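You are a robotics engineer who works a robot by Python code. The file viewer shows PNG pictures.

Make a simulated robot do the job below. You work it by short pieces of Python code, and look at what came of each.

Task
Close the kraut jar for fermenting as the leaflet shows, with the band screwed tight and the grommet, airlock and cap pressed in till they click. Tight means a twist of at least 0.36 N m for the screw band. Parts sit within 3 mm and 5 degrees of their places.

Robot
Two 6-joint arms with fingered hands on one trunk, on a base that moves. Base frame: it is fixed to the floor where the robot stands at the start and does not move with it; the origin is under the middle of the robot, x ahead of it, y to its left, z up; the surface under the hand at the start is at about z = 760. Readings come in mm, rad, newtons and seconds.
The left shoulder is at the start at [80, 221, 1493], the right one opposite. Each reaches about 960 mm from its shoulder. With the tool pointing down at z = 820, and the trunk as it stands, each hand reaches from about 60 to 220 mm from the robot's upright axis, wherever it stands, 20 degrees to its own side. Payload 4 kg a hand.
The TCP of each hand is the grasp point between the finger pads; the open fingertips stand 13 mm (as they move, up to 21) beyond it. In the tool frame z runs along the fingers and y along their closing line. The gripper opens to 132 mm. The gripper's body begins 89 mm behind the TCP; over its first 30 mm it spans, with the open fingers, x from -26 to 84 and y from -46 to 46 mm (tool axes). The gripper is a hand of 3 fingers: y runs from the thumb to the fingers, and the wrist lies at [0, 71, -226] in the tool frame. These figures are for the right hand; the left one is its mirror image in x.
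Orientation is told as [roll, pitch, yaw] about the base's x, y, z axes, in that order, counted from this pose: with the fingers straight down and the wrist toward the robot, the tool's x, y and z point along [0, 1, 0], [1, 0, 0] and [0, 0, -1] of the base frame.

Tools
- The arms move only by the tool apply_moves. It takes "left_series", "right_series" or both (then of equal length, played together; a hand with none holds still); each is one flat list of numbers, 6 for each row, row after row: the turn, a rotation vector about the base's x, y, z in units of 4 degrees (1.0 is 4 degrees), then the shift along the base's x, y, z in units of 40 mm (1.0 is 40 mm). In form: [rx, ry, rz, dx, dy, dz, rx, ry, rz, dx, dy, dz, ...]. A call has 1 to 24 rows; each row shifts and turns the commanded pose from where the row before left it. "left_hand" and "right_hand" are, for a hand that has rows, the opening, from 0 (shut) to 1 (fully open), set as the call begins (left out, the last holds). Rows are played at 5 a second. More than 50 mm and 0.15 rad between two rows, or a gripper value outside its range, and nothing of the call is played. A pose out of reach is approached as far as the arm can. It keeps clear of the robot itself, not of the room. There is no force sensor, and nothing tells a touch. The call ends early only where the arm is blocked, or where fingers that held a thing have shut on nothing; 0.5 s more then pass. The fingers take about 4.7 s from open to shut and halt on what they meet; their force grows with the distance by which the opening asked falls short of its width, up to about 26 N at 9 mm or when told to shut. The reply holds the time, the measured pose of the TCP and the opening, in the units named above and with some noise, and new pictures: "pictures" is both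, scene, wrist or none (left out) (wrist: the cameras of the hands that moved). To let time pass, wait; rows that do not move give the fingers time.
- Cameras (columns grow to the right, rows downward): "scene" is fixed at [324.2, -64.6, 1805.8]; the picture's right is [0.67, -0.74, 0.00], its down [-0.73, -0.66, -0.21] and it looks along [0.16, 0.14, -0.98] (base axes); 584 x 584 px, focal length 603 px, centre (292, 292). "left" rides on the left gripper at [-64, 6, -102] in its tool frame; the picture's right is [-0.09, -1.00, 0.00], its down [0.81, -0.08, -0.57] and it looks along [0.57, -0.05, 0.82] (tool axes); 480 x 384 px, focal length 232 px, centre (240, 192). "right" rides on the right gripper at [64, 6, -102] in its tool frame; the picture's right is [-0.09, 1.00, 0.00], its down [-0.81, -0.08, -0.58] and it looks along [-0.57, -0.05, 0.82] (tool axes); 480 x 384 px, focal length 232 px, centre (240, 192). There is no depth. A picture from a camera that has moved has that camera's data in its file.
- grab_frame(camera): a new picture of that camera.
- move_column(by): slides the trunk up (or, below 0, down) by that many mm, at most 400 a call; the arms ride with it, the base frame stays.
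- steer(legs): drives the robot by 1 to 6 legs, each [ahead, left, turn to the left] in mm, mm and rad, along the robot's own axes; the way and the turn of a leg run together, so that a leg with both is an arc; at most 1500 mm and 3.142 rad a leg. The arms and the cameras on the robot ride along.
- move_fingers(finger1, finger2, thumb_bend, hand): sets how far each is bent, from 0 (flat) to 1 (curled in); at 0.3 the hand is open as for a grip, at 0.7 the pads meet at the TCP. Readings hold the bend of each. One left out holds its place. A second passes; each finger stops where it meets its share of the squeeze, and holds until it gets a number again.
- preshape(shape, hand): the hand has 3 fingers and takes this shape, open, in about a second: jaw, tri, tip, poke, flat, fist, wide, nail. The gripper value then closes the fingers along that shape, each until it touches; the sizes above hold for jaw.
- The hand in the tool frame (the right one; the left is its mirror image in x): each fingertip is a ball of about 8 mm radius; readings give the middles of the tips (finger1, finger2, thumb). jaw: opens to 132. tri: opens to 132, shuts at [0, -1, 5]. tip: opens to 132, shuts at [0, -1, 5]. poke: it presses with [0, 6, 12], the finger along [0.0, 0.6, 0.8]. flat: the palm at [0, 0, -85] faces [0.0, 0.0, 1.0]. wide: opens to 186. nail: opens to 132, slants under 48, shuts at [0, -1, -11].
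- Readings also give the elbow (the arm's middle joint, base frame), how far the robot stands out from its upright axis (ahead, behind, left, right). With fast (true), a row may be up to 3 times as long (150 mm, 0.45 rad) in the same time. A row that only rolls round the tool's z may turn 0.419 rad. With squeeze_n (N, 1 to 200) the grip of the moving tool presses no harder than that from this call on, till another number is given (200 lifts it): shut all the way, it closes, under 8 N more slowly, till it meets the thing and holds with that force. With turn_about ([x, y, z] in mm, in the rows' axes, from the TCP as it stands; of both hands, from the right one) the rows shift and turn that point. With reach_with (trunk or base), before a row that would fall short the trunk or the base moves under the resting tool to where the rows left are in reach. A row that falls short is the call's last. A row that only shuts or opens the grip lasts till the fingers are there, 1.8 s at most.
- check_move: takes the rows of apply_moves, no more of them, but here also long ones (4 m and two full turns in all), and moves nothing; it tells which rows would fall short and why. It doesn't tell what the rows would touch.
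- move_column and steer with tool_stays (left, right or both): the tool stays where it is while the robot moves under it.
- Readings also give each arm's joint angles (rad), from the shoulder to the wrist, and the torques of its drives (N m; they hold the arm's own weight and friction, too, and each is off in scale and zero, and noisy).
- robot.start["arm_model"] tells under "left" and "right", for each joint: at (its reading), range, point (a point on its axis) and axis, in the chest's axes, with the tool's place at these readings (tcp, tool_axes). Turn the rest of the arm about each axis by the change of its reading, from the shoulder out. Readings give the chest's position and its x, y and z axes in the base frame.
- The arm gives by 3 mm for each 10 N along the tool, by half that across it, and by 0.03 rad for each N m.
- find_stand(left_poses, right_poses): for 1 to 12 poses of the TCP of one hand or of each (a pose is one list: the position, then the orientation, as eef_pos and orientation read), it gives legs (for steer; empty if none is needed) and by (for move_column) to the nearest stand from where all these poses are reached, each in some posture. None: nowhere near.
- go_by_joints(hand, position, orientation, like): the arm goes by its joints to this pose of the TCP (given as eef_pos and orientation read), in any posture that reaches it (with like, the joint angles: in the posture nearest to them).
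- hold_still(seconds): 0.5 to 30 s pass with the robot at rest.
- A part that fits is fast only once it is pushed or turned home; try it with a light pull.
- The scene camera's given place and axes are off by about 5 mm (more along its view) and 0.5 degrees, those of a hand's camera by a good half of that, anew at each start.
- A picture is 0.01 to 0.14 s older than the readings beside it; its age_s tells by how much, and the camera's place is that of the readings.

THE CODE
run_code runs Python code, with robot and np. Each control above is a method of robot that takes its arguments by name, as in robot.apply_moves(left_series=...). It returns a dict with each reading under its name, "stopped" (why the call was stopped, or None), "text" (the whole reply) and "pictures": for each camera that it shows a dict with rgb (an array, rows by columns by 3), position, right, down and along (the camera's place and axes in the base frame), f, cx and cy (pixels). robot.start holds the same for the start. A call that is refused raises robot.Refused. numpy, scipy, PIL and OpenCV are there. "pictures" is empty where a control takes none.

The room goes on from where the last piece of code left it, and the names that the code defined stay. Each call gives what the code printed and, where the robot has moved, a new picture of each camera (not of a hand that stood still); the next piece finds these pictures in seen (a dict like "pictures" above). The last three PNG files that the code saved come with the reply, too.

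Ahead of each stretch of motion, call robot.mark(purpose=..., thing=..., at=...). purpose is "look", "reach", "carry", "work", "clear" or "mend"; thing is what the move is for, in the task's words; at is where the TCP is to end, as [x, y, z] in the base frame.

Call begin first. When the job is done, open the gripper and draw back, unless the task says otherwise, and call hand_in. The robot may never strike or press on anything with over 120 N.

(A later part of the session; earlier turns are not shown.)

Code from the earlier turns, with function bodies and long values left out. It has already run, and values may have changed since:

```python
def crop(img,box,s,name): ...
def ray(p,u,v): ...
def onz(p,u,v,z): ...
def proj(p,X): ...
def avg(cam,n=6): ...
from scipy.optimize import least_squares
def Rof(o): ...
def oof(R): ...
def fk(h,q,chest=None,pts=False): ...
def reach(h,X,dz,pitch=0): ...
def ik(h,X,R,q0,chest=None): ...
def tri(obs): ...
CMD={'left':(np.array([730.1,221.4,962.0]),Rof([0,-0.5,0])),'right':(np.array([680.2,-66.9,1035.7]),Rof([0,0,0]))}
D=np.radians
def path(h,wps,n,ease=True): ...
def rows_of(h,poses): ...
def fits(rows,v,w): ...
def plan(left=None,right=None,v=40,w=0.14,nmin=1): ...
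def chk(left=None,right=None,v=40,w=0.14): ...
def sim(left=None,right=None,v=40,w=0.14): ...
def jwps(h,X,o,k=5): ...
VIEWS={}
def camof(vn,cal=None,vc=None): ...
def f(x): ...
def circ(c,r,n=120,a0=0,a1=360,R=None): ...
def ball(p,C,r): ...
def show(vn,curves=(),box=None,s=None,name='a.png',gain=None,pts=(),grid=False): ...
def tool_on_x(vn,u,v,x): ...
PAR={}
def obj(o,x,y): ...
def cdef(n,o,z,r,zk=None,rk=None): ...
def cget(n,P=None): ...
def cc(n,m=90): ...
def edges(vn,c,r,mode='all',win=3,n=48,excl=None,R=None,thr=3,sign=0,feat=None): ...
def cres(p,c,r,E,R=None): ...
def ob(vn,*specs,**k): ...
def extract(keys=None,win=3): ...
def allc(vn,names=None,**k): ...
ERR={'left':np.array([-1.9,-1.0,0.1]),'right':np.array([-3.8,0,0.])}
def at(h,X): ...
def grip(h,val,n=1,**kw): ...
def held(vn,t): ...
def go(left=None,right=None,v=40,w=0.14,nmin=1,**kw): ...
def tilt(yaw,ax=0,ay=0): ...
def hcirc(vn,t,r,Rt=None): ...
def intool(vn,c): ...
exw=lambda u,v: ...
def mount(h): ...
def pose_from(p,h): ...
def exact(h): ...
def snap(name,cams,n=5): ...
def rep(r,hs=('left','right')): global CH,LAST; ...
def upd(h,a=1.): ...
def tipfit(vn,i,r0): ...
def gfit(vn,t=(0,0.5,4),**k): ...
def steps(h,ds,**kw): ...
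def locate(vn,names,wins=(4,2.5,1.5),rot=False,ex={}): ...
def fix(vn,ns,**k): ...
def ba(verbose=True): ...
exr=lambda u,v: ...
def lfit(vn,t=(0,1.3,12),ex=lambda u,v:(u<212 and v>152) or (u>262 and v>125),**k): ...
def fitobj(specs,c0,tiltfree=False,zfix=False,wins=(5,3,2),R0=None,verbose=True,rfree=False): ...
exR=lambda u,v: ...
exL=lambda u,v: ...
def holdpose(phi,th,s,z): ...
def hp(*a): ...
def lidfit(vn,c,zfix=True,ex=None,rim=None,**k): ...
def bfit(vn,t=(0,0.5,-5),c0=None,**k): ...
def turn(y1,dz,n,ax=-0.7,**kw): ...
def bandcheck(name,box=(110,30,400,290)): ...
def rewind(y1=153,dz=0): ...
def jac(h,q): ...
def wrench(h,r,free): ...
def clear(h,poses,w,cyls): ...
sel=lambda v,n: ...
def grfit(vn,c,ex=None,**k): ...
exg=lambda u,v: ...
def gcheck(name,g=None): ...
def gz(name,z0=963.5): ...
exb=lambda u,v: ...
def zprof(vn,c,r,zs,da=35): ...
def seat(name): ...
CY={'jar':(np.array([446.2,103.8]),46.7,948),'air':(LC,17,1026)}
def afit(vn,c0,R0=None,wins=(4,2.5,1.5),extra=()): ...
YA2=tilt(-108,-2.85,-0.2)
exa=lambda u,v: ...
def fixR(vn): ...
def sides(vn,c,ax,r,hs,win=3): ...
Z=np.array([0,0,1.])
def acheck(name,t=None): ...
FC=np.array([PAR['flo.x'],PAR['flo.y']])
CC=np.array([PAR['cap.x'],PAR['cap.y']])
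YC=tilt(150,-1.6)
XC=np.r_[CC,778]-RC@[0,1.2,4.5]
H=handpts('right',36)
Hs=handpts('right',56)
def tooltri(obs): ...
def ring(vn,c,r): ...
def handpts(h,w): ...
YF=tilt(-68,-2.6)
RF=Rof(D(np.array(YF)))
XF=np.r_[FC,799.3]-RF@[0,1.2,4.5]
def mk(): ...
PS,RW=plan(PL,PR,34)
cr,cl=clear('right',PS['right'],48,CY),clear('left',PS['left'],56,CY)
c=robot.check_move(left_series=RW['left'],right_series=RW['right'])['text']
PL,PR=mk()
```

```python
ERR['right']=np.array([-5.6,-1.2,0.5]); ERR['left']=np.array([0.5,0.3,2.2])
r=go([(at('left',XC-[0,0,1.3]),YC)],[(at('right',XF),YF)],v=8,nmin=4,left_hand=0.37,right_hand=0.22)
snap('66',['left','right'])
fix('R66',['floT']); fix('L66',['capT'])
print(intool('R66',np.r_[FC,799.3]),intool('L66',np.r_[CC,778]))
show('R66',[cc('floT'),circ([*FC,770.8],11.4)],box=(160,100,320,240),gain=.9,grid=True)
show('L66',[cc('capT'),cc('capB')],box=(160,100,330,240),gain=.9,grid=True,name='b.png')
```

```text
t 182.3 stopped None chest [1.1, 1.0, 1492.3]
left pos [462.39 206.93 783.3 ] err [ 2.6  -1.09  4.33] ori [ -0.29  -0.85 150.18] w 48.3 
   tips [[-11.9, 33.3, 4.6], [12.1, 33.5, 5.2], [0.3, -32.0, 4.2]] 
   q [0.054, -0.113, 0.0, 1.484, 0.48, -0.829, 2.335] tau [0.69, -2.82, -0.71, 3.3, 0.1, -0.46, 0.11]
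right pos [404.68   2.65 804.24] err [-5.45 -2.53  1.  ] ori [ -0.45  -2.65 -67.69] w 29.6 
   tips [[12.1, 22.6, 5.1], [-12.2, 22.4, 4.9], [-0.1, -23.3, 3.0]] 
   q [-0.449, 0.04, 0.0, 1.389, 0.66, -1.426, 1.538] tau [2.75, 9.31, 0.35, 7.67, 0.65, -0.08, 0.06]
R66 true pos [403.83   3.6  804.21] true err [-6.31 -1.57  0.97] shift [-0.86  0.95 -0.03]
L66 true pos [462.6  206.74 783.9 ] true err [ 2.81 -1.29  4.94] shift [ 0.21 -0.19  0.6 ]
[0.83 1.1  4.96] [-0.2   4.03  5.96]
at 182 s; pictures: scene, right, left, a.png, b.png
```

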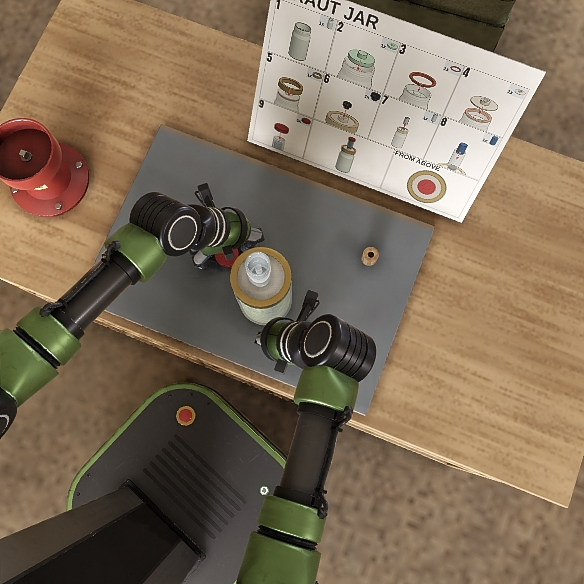

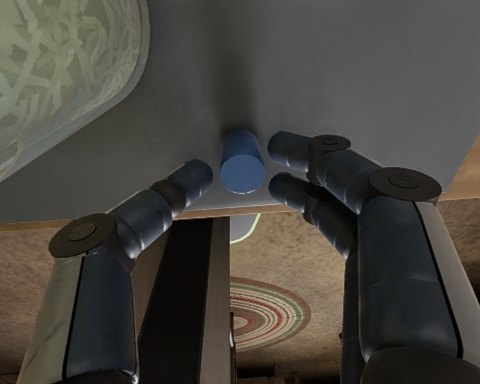

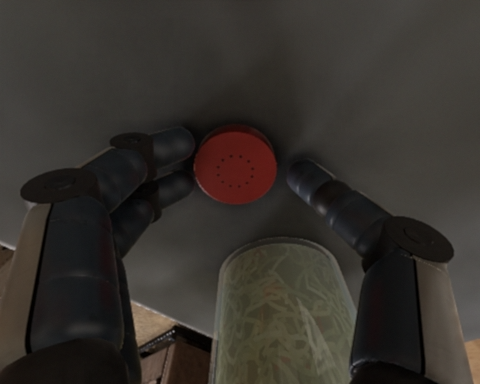

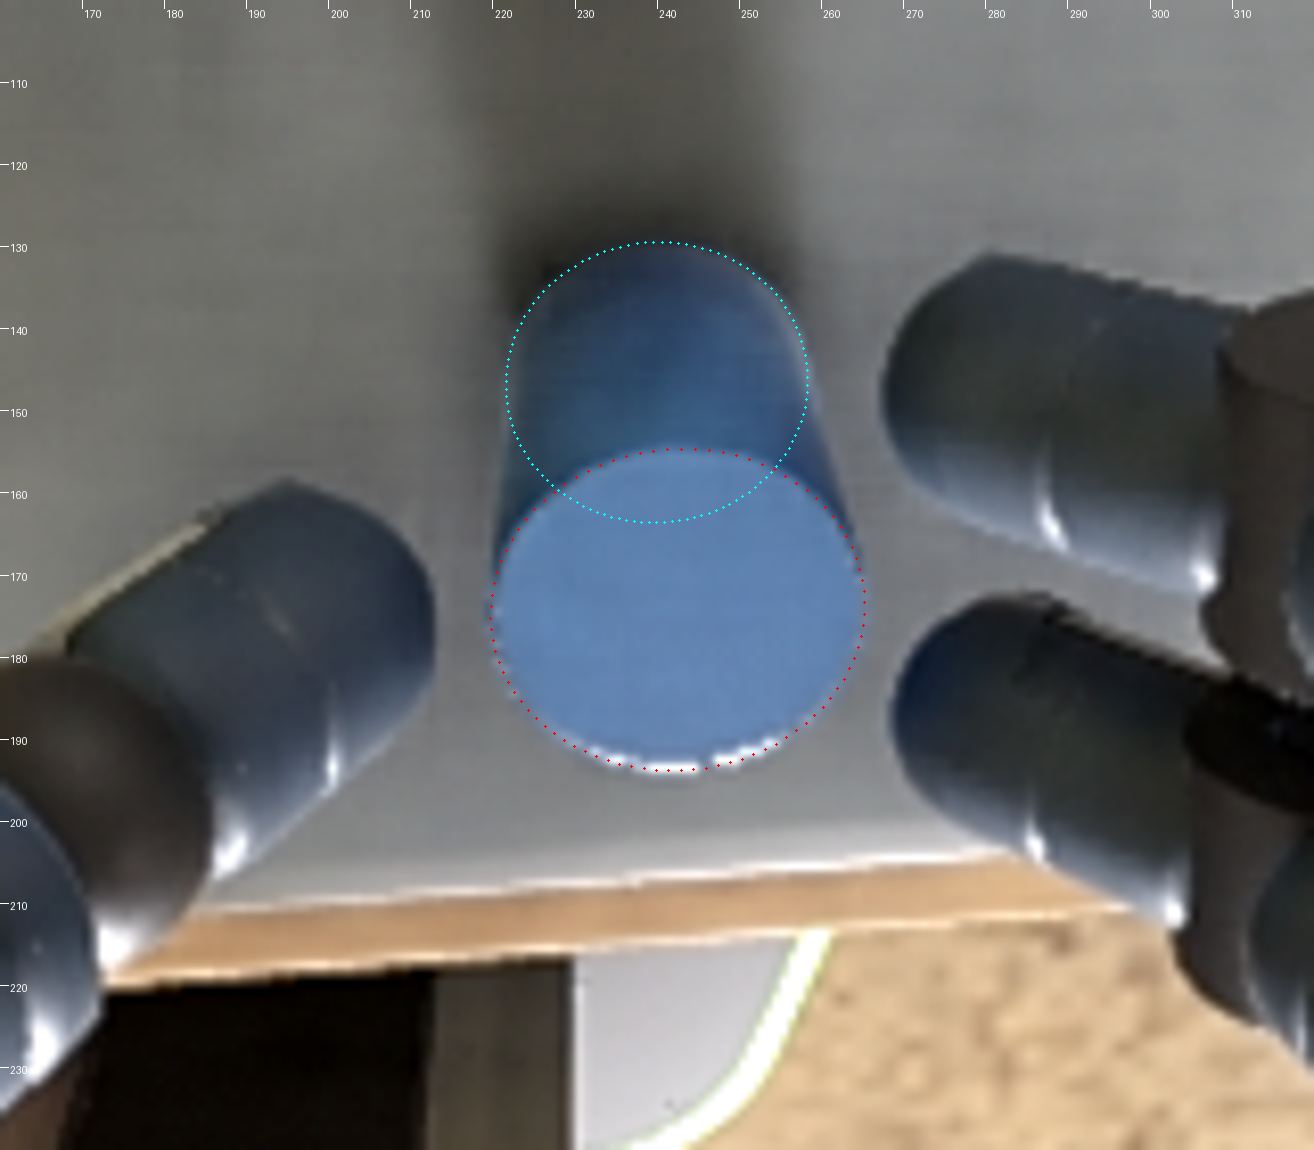

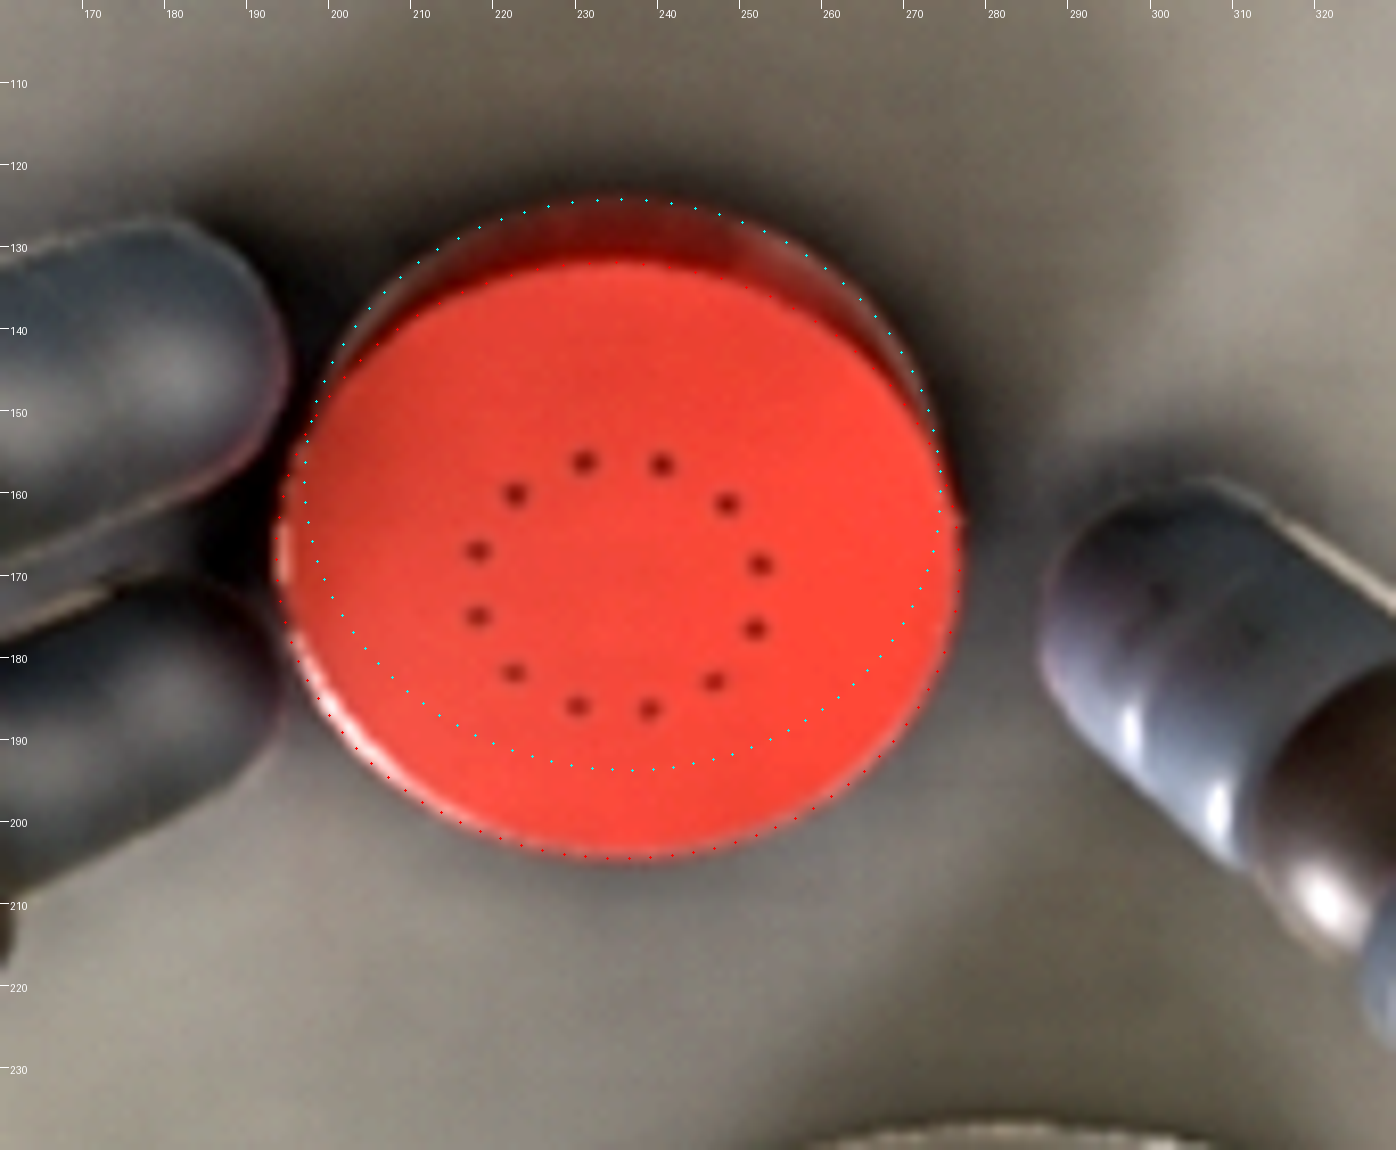

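```python
def steps2(dl,dr,**kw):
    RW={}; PSs={}
    for h,ds in (('left',dl),('right',dr)):
        X,R=CMD[h]; poses=[]
        for d in ds: X=X+np.array(d,float); poses.append((X,R))
        RW[h]=rows_of(h,poses); PSs[h]=poses
    r=robot.apply_moves(left_series=RW['left'],right_series=RW['right'],**kw)
    for h in RW: CMD[h]=PSs[h][-1]
    rep(r)
    if r['stopped']: print(r['text']); raise Exception('stopped')
    return r
r=steps2([(-1.0,.6,.6),(0,0,0),(0,0,0),(0,0,0)],[(.35,.9,-.3),(0,0,0),(0,0,0),(0,0,0)],left_hand=0.0,right_hand=0.0,squeeze_n=7)
snap('67',['left','right'])
HF=33.5; HC=10.6
def report(vn,F):
    p=VIEWS[vn]; ax=F['R'][:,2]
    print(vn,'top in tool',intool(vn,F['c']),'axis base deg',np.degrees(ax[:2]),'axis tool deg',np.degrees((p['R'].T@ax)[:2]))
def ffit(vn,c0,R0=None):
    F=fitobj([(vn,0,11.43,'all',dict(n=60,thr=2)),(vn,-HF,11.43,'near',dict(n=60,thr=1,excl=lambda u,v:u>251))],c0,tiltfree=True,wins=(4,2.5,1.5),R0=R0); report(vn,F); return F
def cfit(vn,c0,R0=None,wins=(5,2.5,1.5)):
    F=fitobj([(vn,0,21.19,'all',dict(n=90,thr=2)),(vn,-HC,21.19,'near',dict(n=90,thr=1,win=3))],c0,tiltfree=True,wins=wins,R0=R0); report(vn,F); return F
ffit('R66',np.r_[FC,804.3]); cfit('L66',np.r_[CC,781.9])
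FF=ffit('R67',np.r_[FC,804.3]); FCp=cfit('L67',np.r_[CC,781.9])
show('R67',FF['curves'],box=(160,100,320,240),gain=.9,grid=True)
show('L67',FCp['curves'][::-1],box=(160,100,330,240),gain=.9,grid=True,name='b.png')
```

```text
t 183.7 stopped None chest [3.0, -0.3, 1492.4]
left pos [460.11 205.81 784.13] err [ 1.33 -2.82  4.57] ori [ -0.25  -1.02 150.2 ] w 35.9 
   tips [[-12.4, 23.7, 5.4], [11.3, 24.4, 4.7], [0.7, -27.4, 2.4]] 
   q [0.058, -0.117, 0.0, 1.489, 0.48, -0.833, 2.335] tau [0.62, -0.78, -0.49, 3.53, -0.32, -0.49, 0.17]
right pos [405.53   3.16 804.27] err [-4.96 -2.91  1.33] ori [ -0.39  -2.61 -67.8 ] w 15.4 
   tips [[11.9, 15.9, 4.9], [-11.4, 17.2, 6.0], [0.0, -15.7, 4.1]] 
   q [-0.45, 0.044, 0.0, 1.384, 0.66, -1.424, 1.538] tau [2.43, 9.2, 0.32, 6.87, 0.61, -0.16, -0.02]
fit [405.32   2.74 804.89  -0.06   0.34  -0.  ] [(60, 0.02, 0.34), (17, 0.02, 0.35)]
R66 top in tool [ 1.05  1.39 -0.62] axis base deg [0.34 0.06] axis tool deg [-0.12  2.73]
fit [459.27 209.17 782.29   0.81   0.13  -0.  ] [(90, -0.01, 0.19), (28, 0.11, 0.15)]
L66 top in tool [-0.44  4.07  1.68] axis base deg [ 0.13 -0.81] axis tool deg [0.34 0.33]
fit [406.04  -0.04 803.39   1.33   0.97   0.  ] [(60, -0.0, 0.54), (16, 0.02, 0.24)]
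R67 top in tool [-0.73  3.11  1.03] axis base deg [ 0.97 -1.33] axis tool deg [0.01 4.21]
fit [460.3  206.65 782.72   0.26  -0.51  -0.  ] [(83, 0.01, 0.48), (26, 0.05, 0.17)]
L67 top in tool [-0.82  0.22  1.41] axis base deg [-0.5  -0.26] axis tool deg [0.22 1.33]
at 184 s; pictures: scene, right, left, a.png, b.png
```

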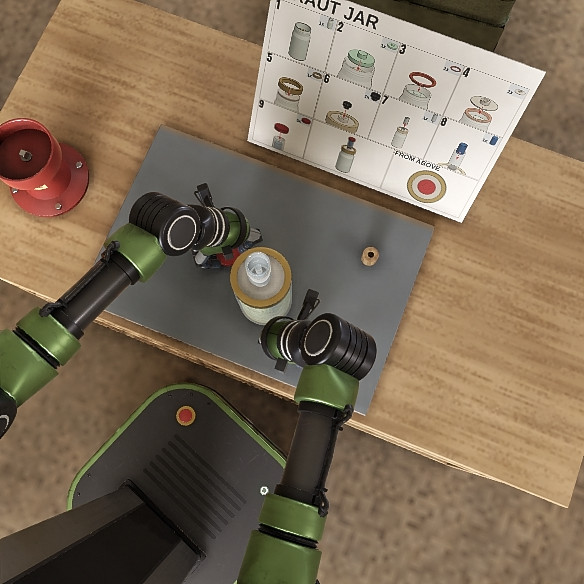

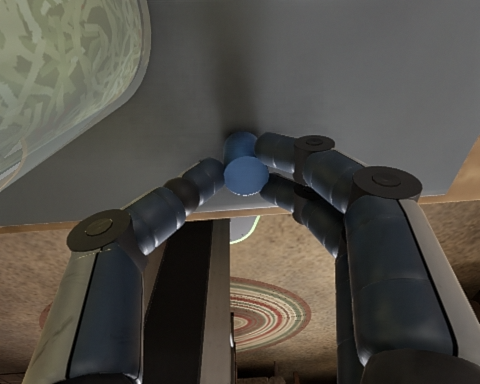

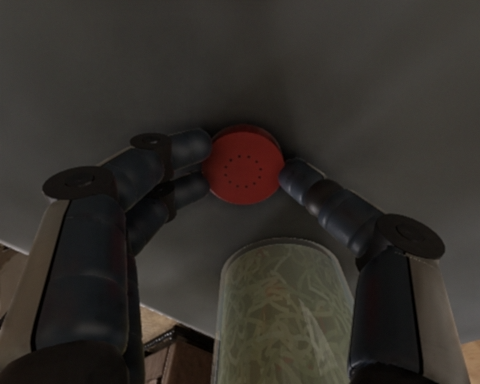

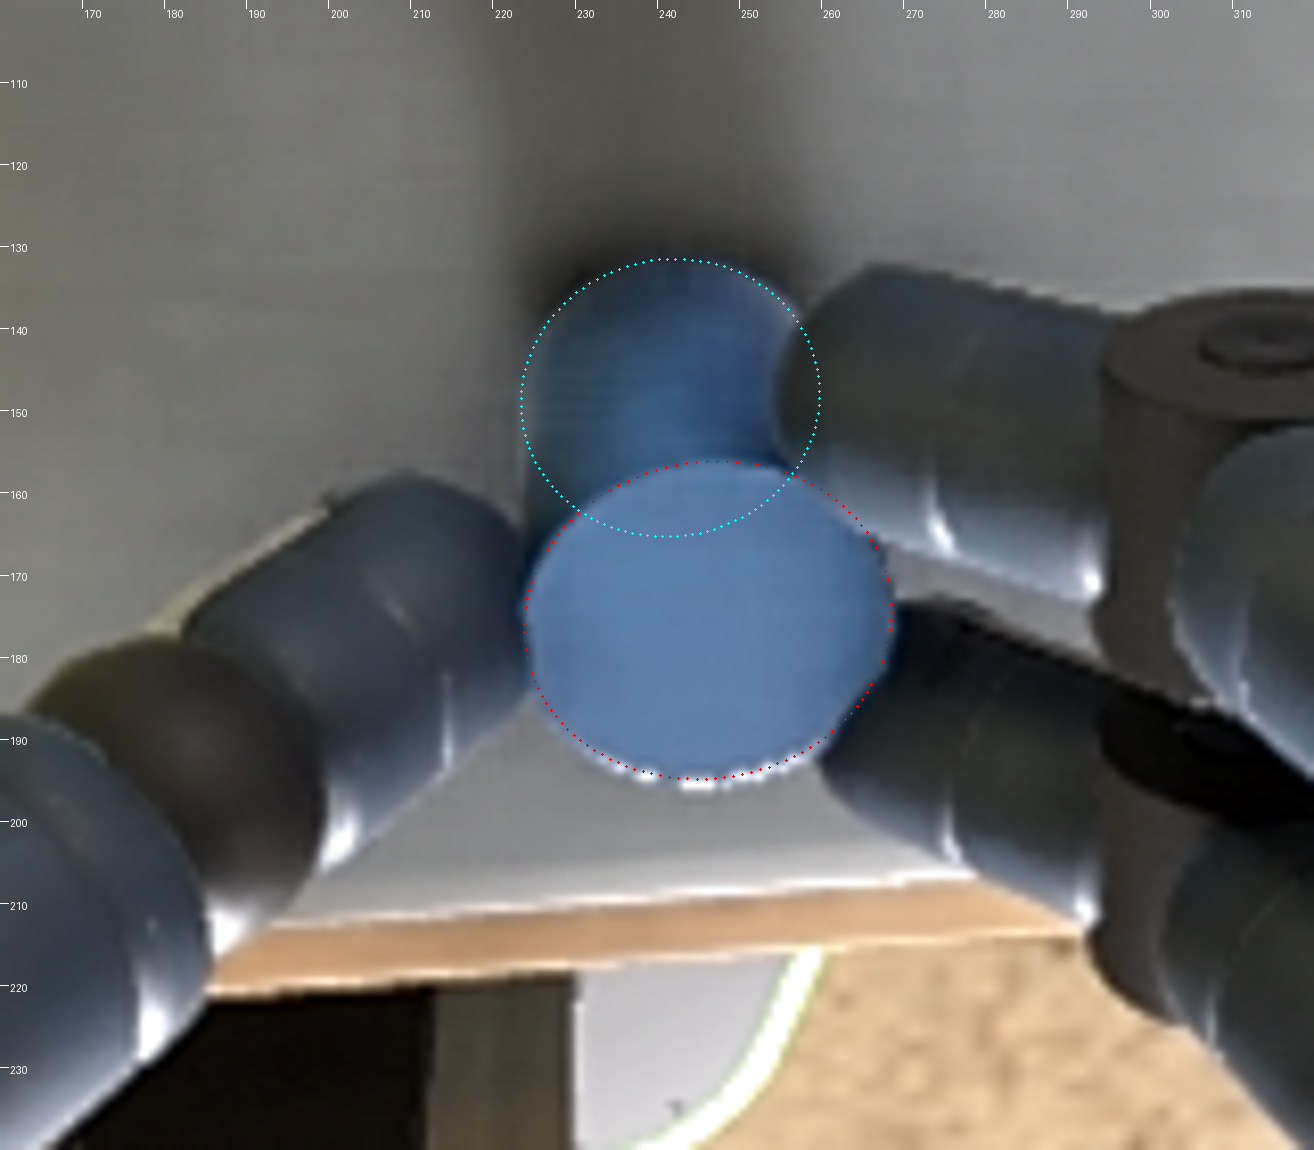

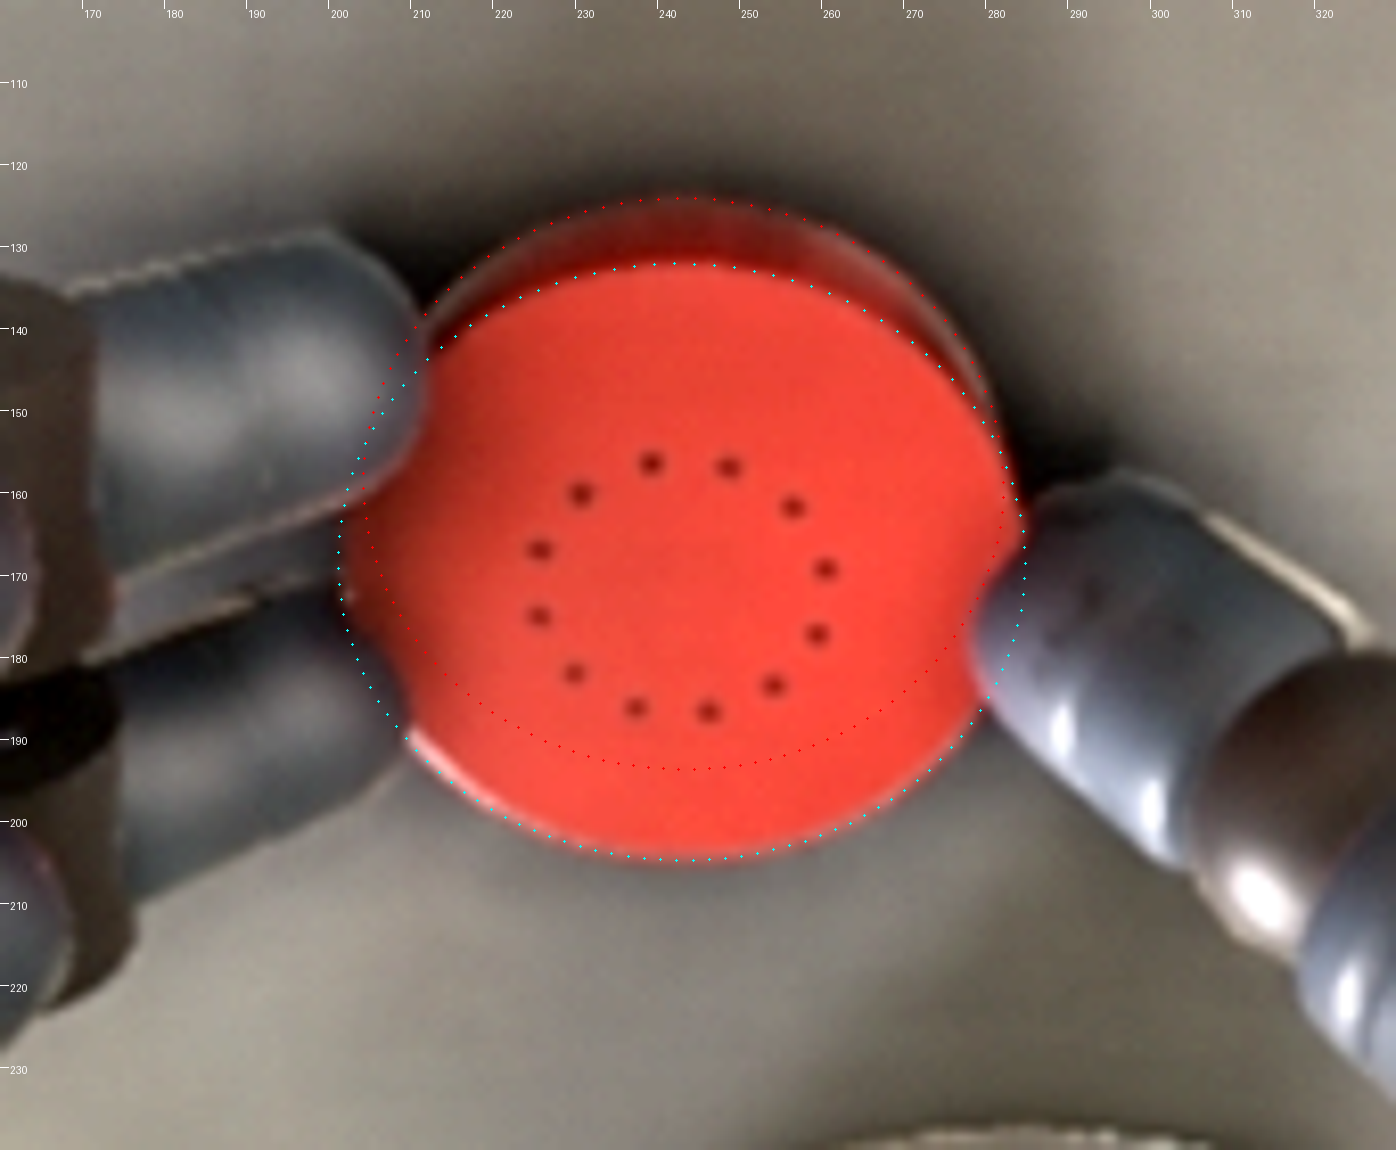

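```python
robot.mark(purpose='carry',thing='float (right hand), with the cap in the left hand',at=[445,106,1042])
ds=(1,1,1.5,3,5,5)
r=steps2([(0,.08*d,d) for d in ds],[(-.04*d,-.08*d,d) for d in ds])
snap('68',['left','right'])
FF=ffit('R68',held('R68',[-.3,3.1,0.3])); FCp=cfit('L68',held('L68',[-.8,.2,1.5]))
show('R68',FF['curves'],box=(160,100,320,240),gain=.9,grid=True)
show('L68',FCp['curves'][::-1],box=(160,100,330,240),gain=.9,grid=True,name='b.png')
```

```text
t 185.4 stopped None chest [3.0, -0.1, 1492.4]
left pos [457.7  209.33 797.09] err [-1.09 -0.62  1.03] ori [ -0.09  -1.4  150.13] w 34.6 
   tips [[-12.4, 23.7, 5.4], [12.3, 24.5, 4.9], [-0.9, -26.3, 4.5]] 
   q [0.065, -0.127, 0.0, 1.545, 0.461, -0.881, 2.358] tau [1.8, 0.81, -0.7, 5.45, 0.17, -0.15, 0.1]
right pos [404.55   2.39 820.21] err [-5.28 -2.36  0.77] ori [ -0.34  -2.65 -67.76] w 14.9 
   tips [[12.0, 14.9, 4.8], [-11.6, 16.1, 5.8], [0.0, -15.7, 4.1]] 
   q [-0.449, 0.028, 0.0, 1.454, 0.654, -1.468, 1.569] tau [3.6, 9.58, 0.65, 6.42, 0.63, 0.03, -0.23]
fit [404.58  -0.81 818.82   0.41   0.31   0.  ] [(57, 0.01, 0.43), (16, -0.16, 0.53)]
R68 top in tool [-1.18  2.91  1.54] axis base deg [ 0.31 -0.41] axis tool deg [-0.21  3.15]
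fit [457.6  210.44 795.54   1.05   0.72  -0.  ] [(79, -0.03, 0.52), (24, 0.09, 0.06)]
L68 top in tool [-0.91  0.6   1.56] axis base deg [ 0.72 -1.05] axis tool deg [0.46 0.25]
at 185 s; pictures: scene, right, left, a.png, b.png
```

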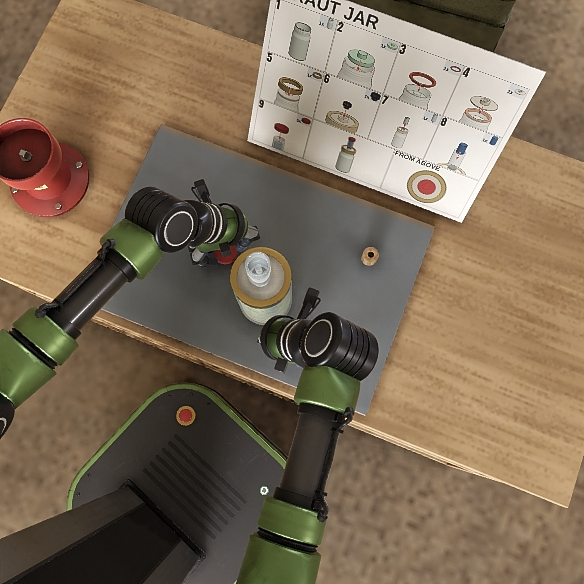

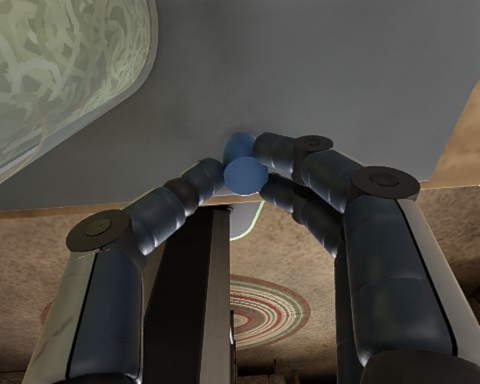

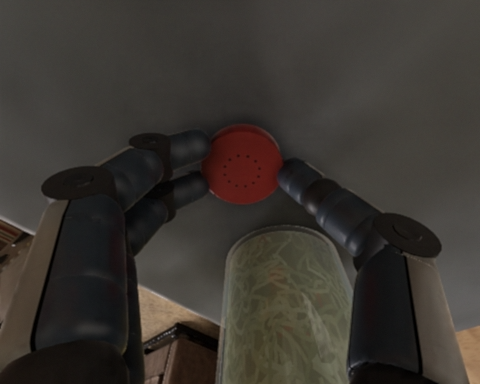

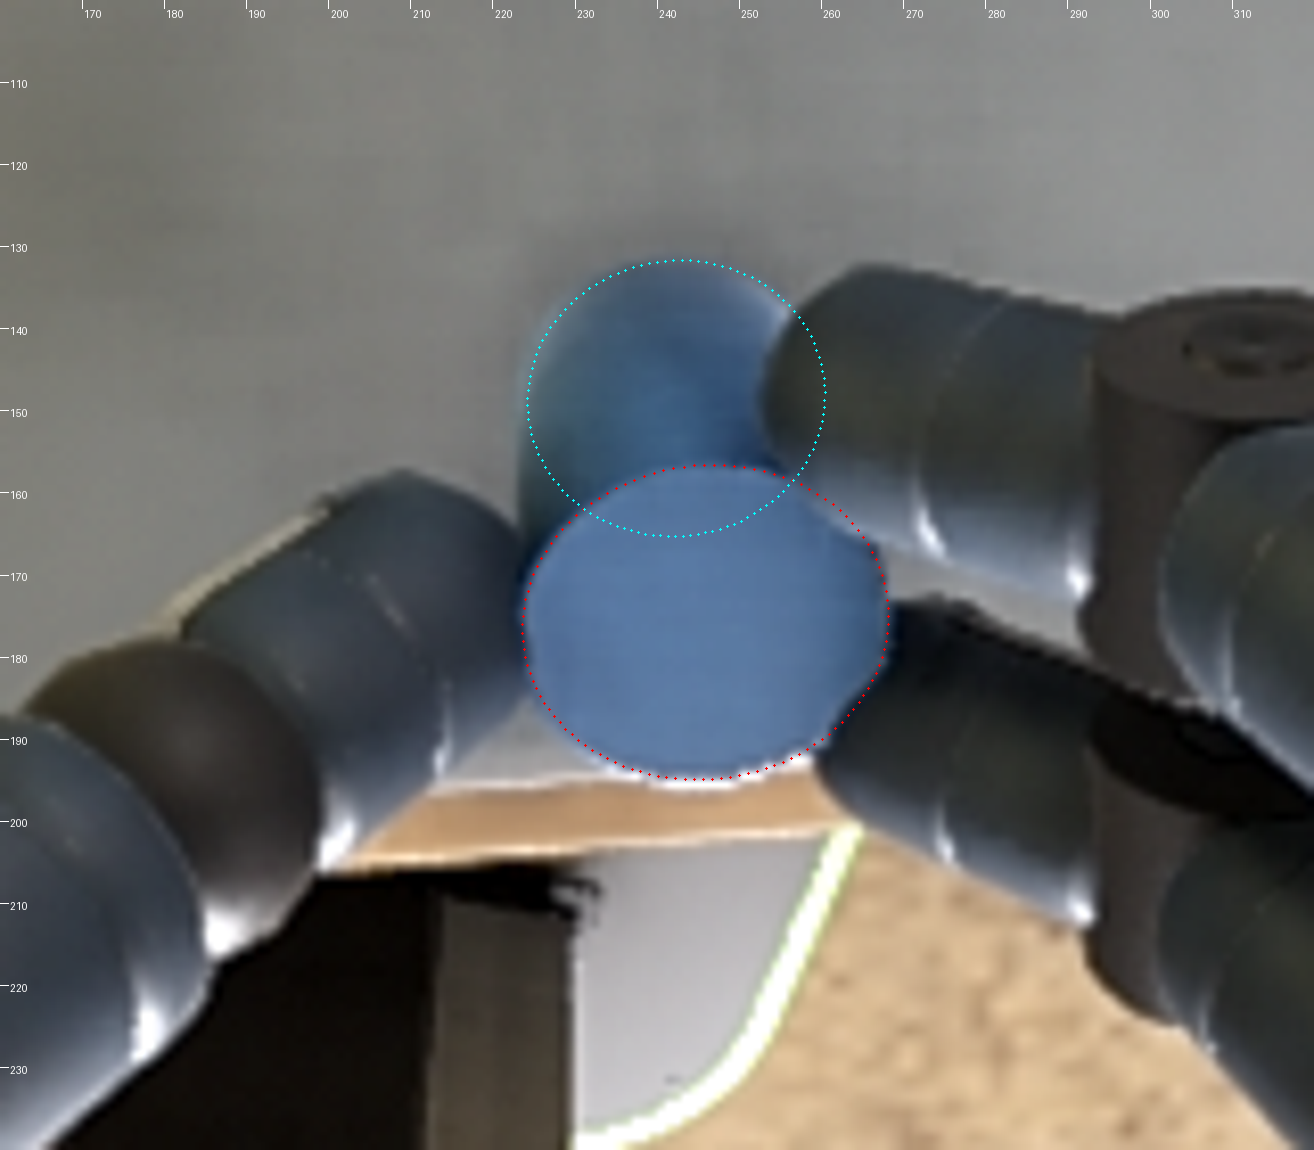

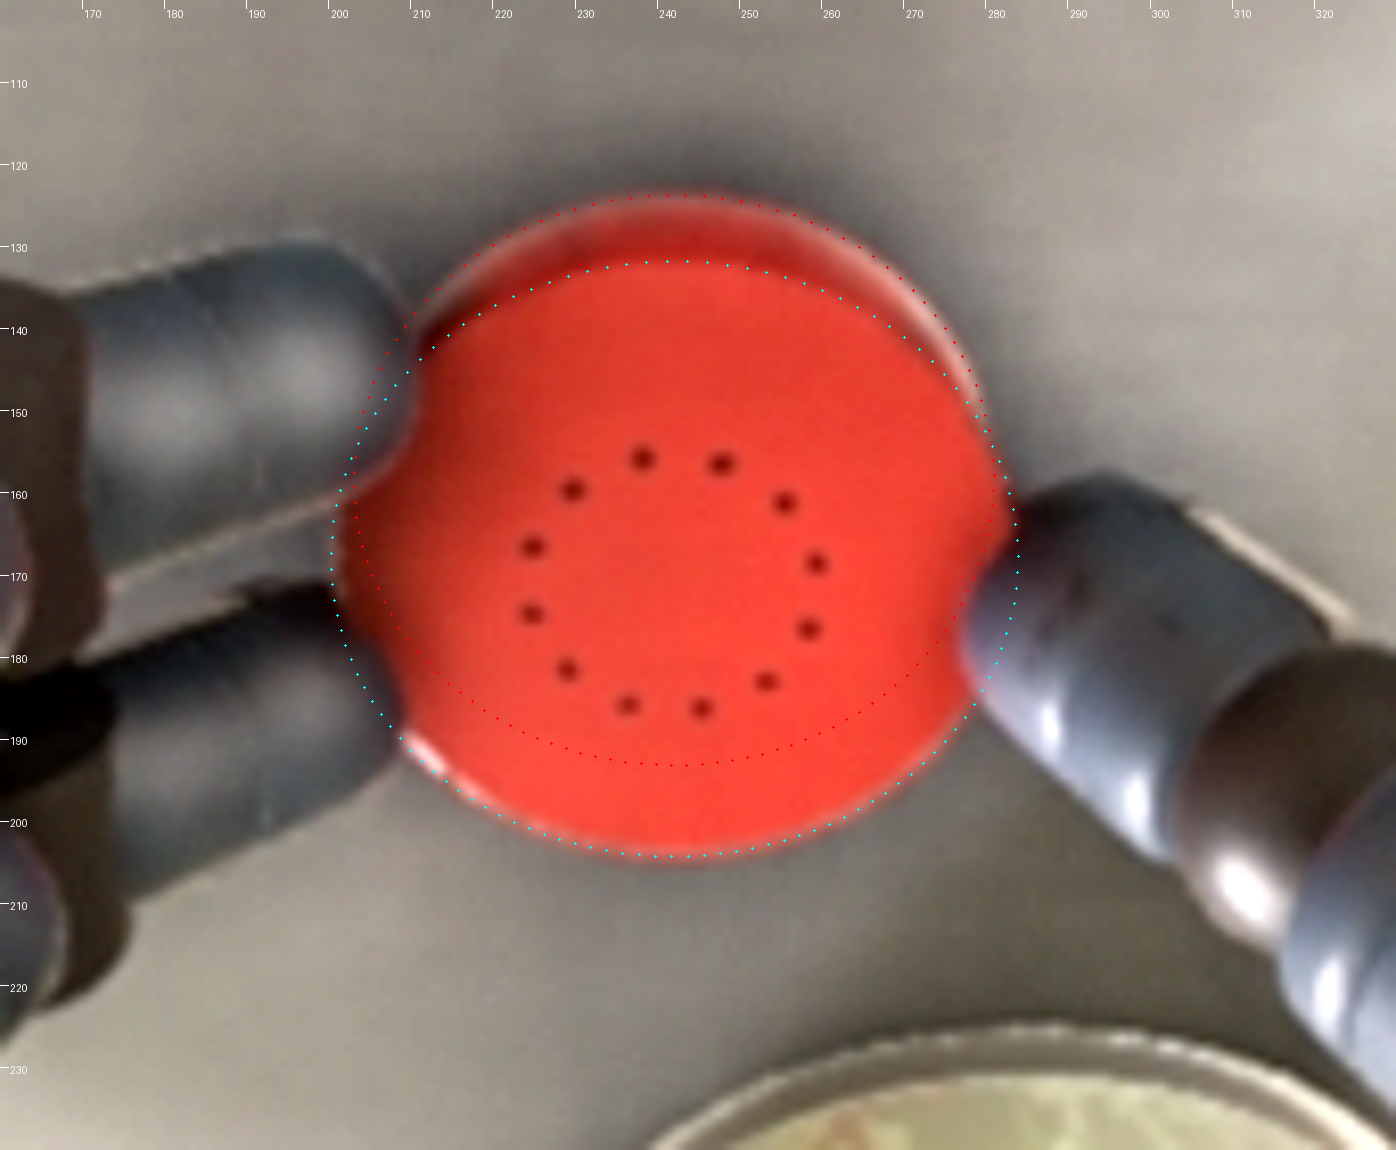

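```python
tf=np.array([-.5,3.0,0.6]); tc=np.array([-.8,.6,1.6])
A2=np.array([PAR['a2.x'],PAR['a2.y']])
YF2=tilt(-100,-4.2); RF2=Rof(D(np.array(YF2)))
ERR['right']=np.array([-6.3,-1.8,1.0]); ERR['left']=np.array([1.5,0,1.4])
XH=np.r_[A2,1024.1+7+HF]-RF2@tf; print(XH)
YC2=tilt(150,-1.1)
PR=[((405,-5,950),YF),((414,15,1052),tilt(-84,-3.5)),(at('right',XH+[-10,-30,5]),tilt(-96,-4.1)),(at('right',XH),YF2)]
PL=[((470,218,900),YC),((505,224,1034),YC2)]
PS,RW=plan(PL,PR,28)
cr,cl=clear('right',PS['right'],16,CY),clear('left',PS['left'],36,CY); print(cr,cl)
c=robot.check_move(left_series=RW['left'],right_series=RW['right'])['text']; print(c)
assert c.startswith('every row') and min(cr['jar'])>=10 and min(cl['jar'])>=10
r=go(PL,PR,v=28)
snap('69',['scene','left','right'])
cs=[cc('a2T'),cc('b2I'),cc('b2T')]
show('R69',cs,gain=.9,grid=True)
show('L69',cs,gain=.9,grid=True,name='b.png')
```

```text
[ 446.32  106.9  1064.98]
{'jar': [14, 20, 22, 24, 26, 36, 47, 58, 72, 87, 95, 99, 103, 105, 103, 100], 'air': [41, 45, 48, 49, 53, 53, 52, 48, 49, 52, 52, 42, 29, 27, 25, 23]} {'jar': [16, 18, 19, 24, 35, 48, 51, 54, 57, 61, 65, 71, 79, 89, 99, 105], 'air': [46, 47, 49, 50, 51, 53, 54, 55, 59, 67, 77, 88, 97, 98, 99, 100]}
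every row is in reach
left fingertips at the last pose, as now bent (base frame): [[491.0, 246.0, 1031.0], [478.0, 226.0, 1031.0], [528.0, 211.0, 1032.0]]
right fingertips at the last pose, as now bent (base frame): [[457.0, 89.0, 1061.0], [433.0, 92.0, 1061.0], [451.0, 122.0, 1060.0]]
t 189.3 stopped None chest [2.4, 1.6, 1493.7]
left pos [ 504.18  224.69 1034.83] err [-0.82  0.69  0.83] ori [  0.02  -1.11 150.15] w 35.0 
   tips [[-12.4, 23.7, 5.4], [12.3, 24.5, 4.9], [-0.9, -26.3, 4.5]] 
   q [0.098, 0.044, 0.0, 2.068, 0.374, -1.534, 2.62] tau [1.06, 3.93, -0.41, 4.53, 0.09, -0.11, 0.03]
right pos [ 446.98  106.13 1065.54] err [-5.64 -2.57  1.56] ori [ -0.18  -4.19 -99.91] w 15.4 
   tips [[12.3, 14.8, 4.5], [-12.2, 17.0, 4.9], [0.0, -15.7, 4.1]] 
   q [-0.651, 0.281, 0.0, 1.862, 0.412, -1.649, 2.534] tau [3.21, 13.85, 0.59, 7.24, 0.49, 0.32, -0.16]
at 189 s; pictures: scene, right, left, a.png, b.png
```

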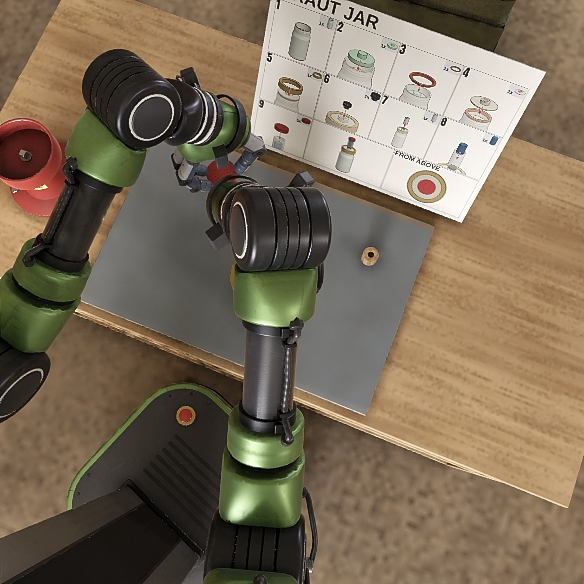

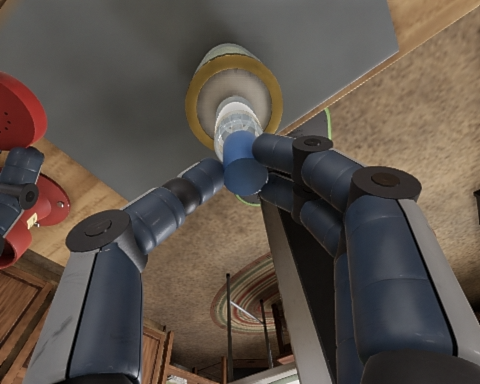

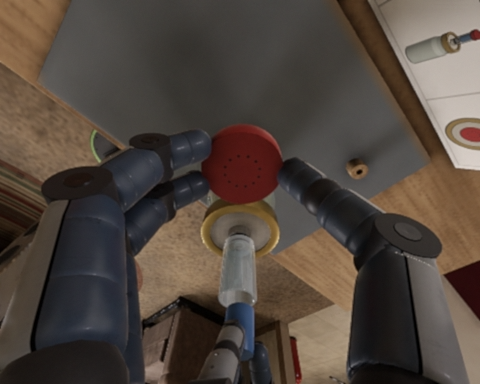

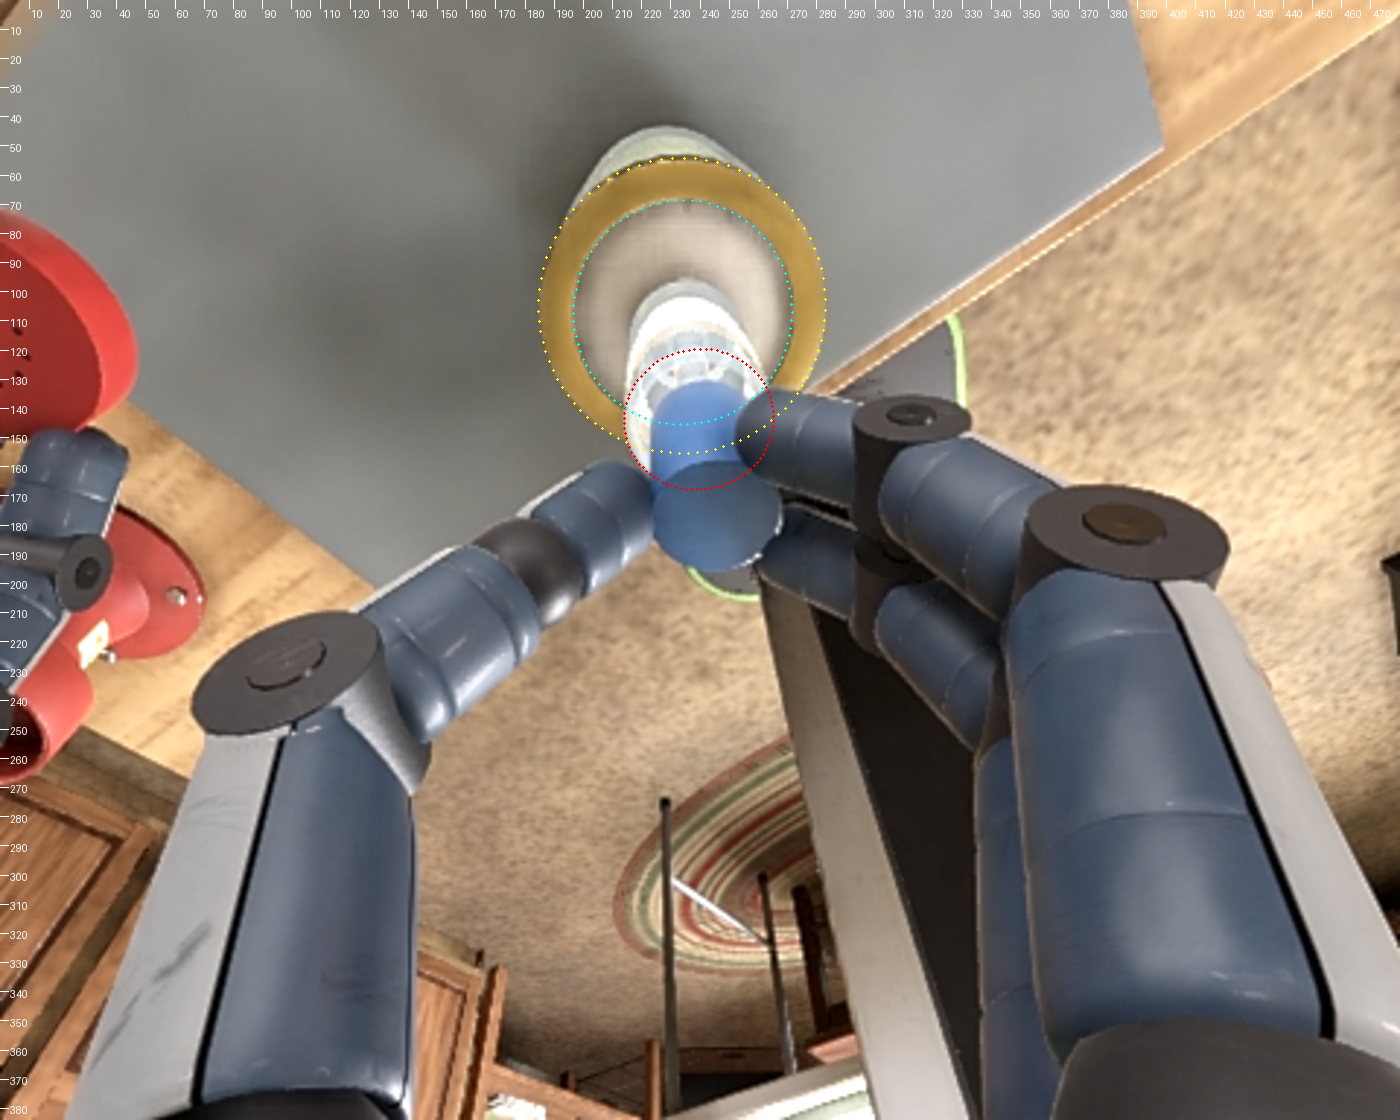

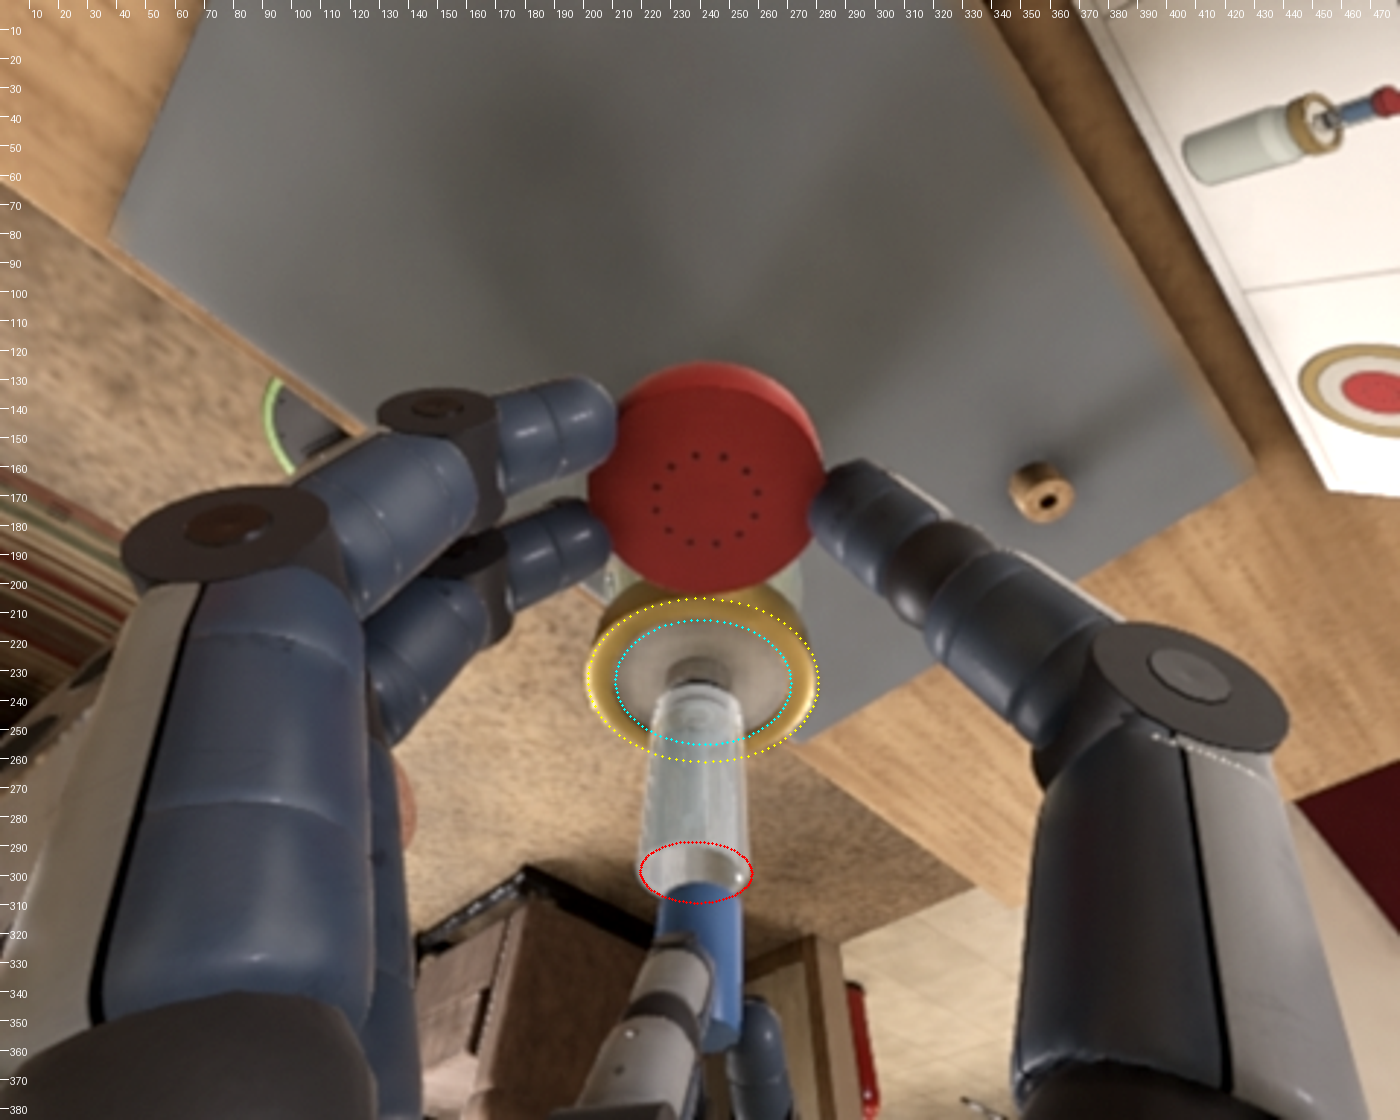

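```python
def fcheck(name,c0=None):
    vl,vr='L'+name,'R'+name
    exr=lambda u,v:(211<u<264 and v>112) or v>130 and u>240
    fix(vr,['b2I','b2T:far'],ex={'b2I':exr,'b2T':exr})
    exl=lambda u,v:(218<u<258 and v>235)
    fix(vl,['b2I','b2T:far'],ex={'b2I':lambda u,v:v>238,'b2T':exl})
    c0=held(vr,tf) if c0 is None else c0
    F=fitobj([(vr,0,11.43,'all',dict(n=60,thr=2)),(vr,-HF,11.43,'near',dict(n=60,thr=1,excl=lambda u,v:u>251)),(vl,-HF,11.43,'near',dict(n=60,thr=1))],c0,tiltfree=True,wins=(4,2.5,1.5)); report(vr,F)
    b=F['c']-HF*F['R'][:,2]; print('bottom',b,'off',b[:2]-A2)
    print('air L',sides(vl,np.r_[A2,0],Z,17,[990,1000,1010,1020])[0].T)
    print('air R',sides(vr,np.r_[A2,0],Z,17,[970,980,990,1000,1010])[0].T)
    s,lat=sides(vl,np.r_[b[:2],0],Z,11.5,b[2]+np.array([1,3,5,7]),2.5); print('flo L',s.T,lat,lat[:2]@(b[:2]-A2))
    cs=F['curves'][:2]+[cc('a2T'),circ([*A2,1024.1],14.1),cc('b2I'),cc('b2T')]
    show(vr,cs,box=(180,80,300,200),gain=1.1,grid=True)
    show(vl,cs,box=(190,230,290,370),gain=1.0,grid=True,name='b.png')
    return F
FF=fcheck('69')
```

```text
R69 true pos [ 447.2   106.22 1065.19] true err [-5.42 -2.48  1.21] shift [ 0.23  0.09 -0.35]
L69 true pos [ 504.56  224.24 1035.79] true err [-0.44  0.24  1.79] shift [ 0.38 -0.45  0.96]
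fit [ 447.02  103.4  1067.53   -0.78   -1.34   -0.  ] [(54, -0.25, 0.39), (17, 0.07, 0.17), (24, -0.15, 0.4)]
R69 top in tool [ 0.3   2.97 -2.13] axis base deg [-1.34  0.78] axis tool deg [-1.63  3.65]
bottom [ 447.81  102.95 1034.05] off [ 2.51 -1.05]
air L [[ 990.   1000.   1010.   1020.  ]
 [   0.53   -0.45    0.58   -0.38]
 [  16.43   17.2    16.08   17.23]]
air R [[ 970.    980.    990.   1000.   1010.  ]
 [   0.     -0.75    0.18    0.     -0.53]
 [  17.25   17.1    18.13   18.     17.18]]
flo L [[1035.05 1037.05 1039.05 1041.05]
 [  -0.93   -0.93   -0.9    -1.03]
 [  11.98   12.03   12.     12.03]] [ 0.91 -0.42  0.  ] 2.7159330738285523
at 189 s; pictures: a.png, b.png
```

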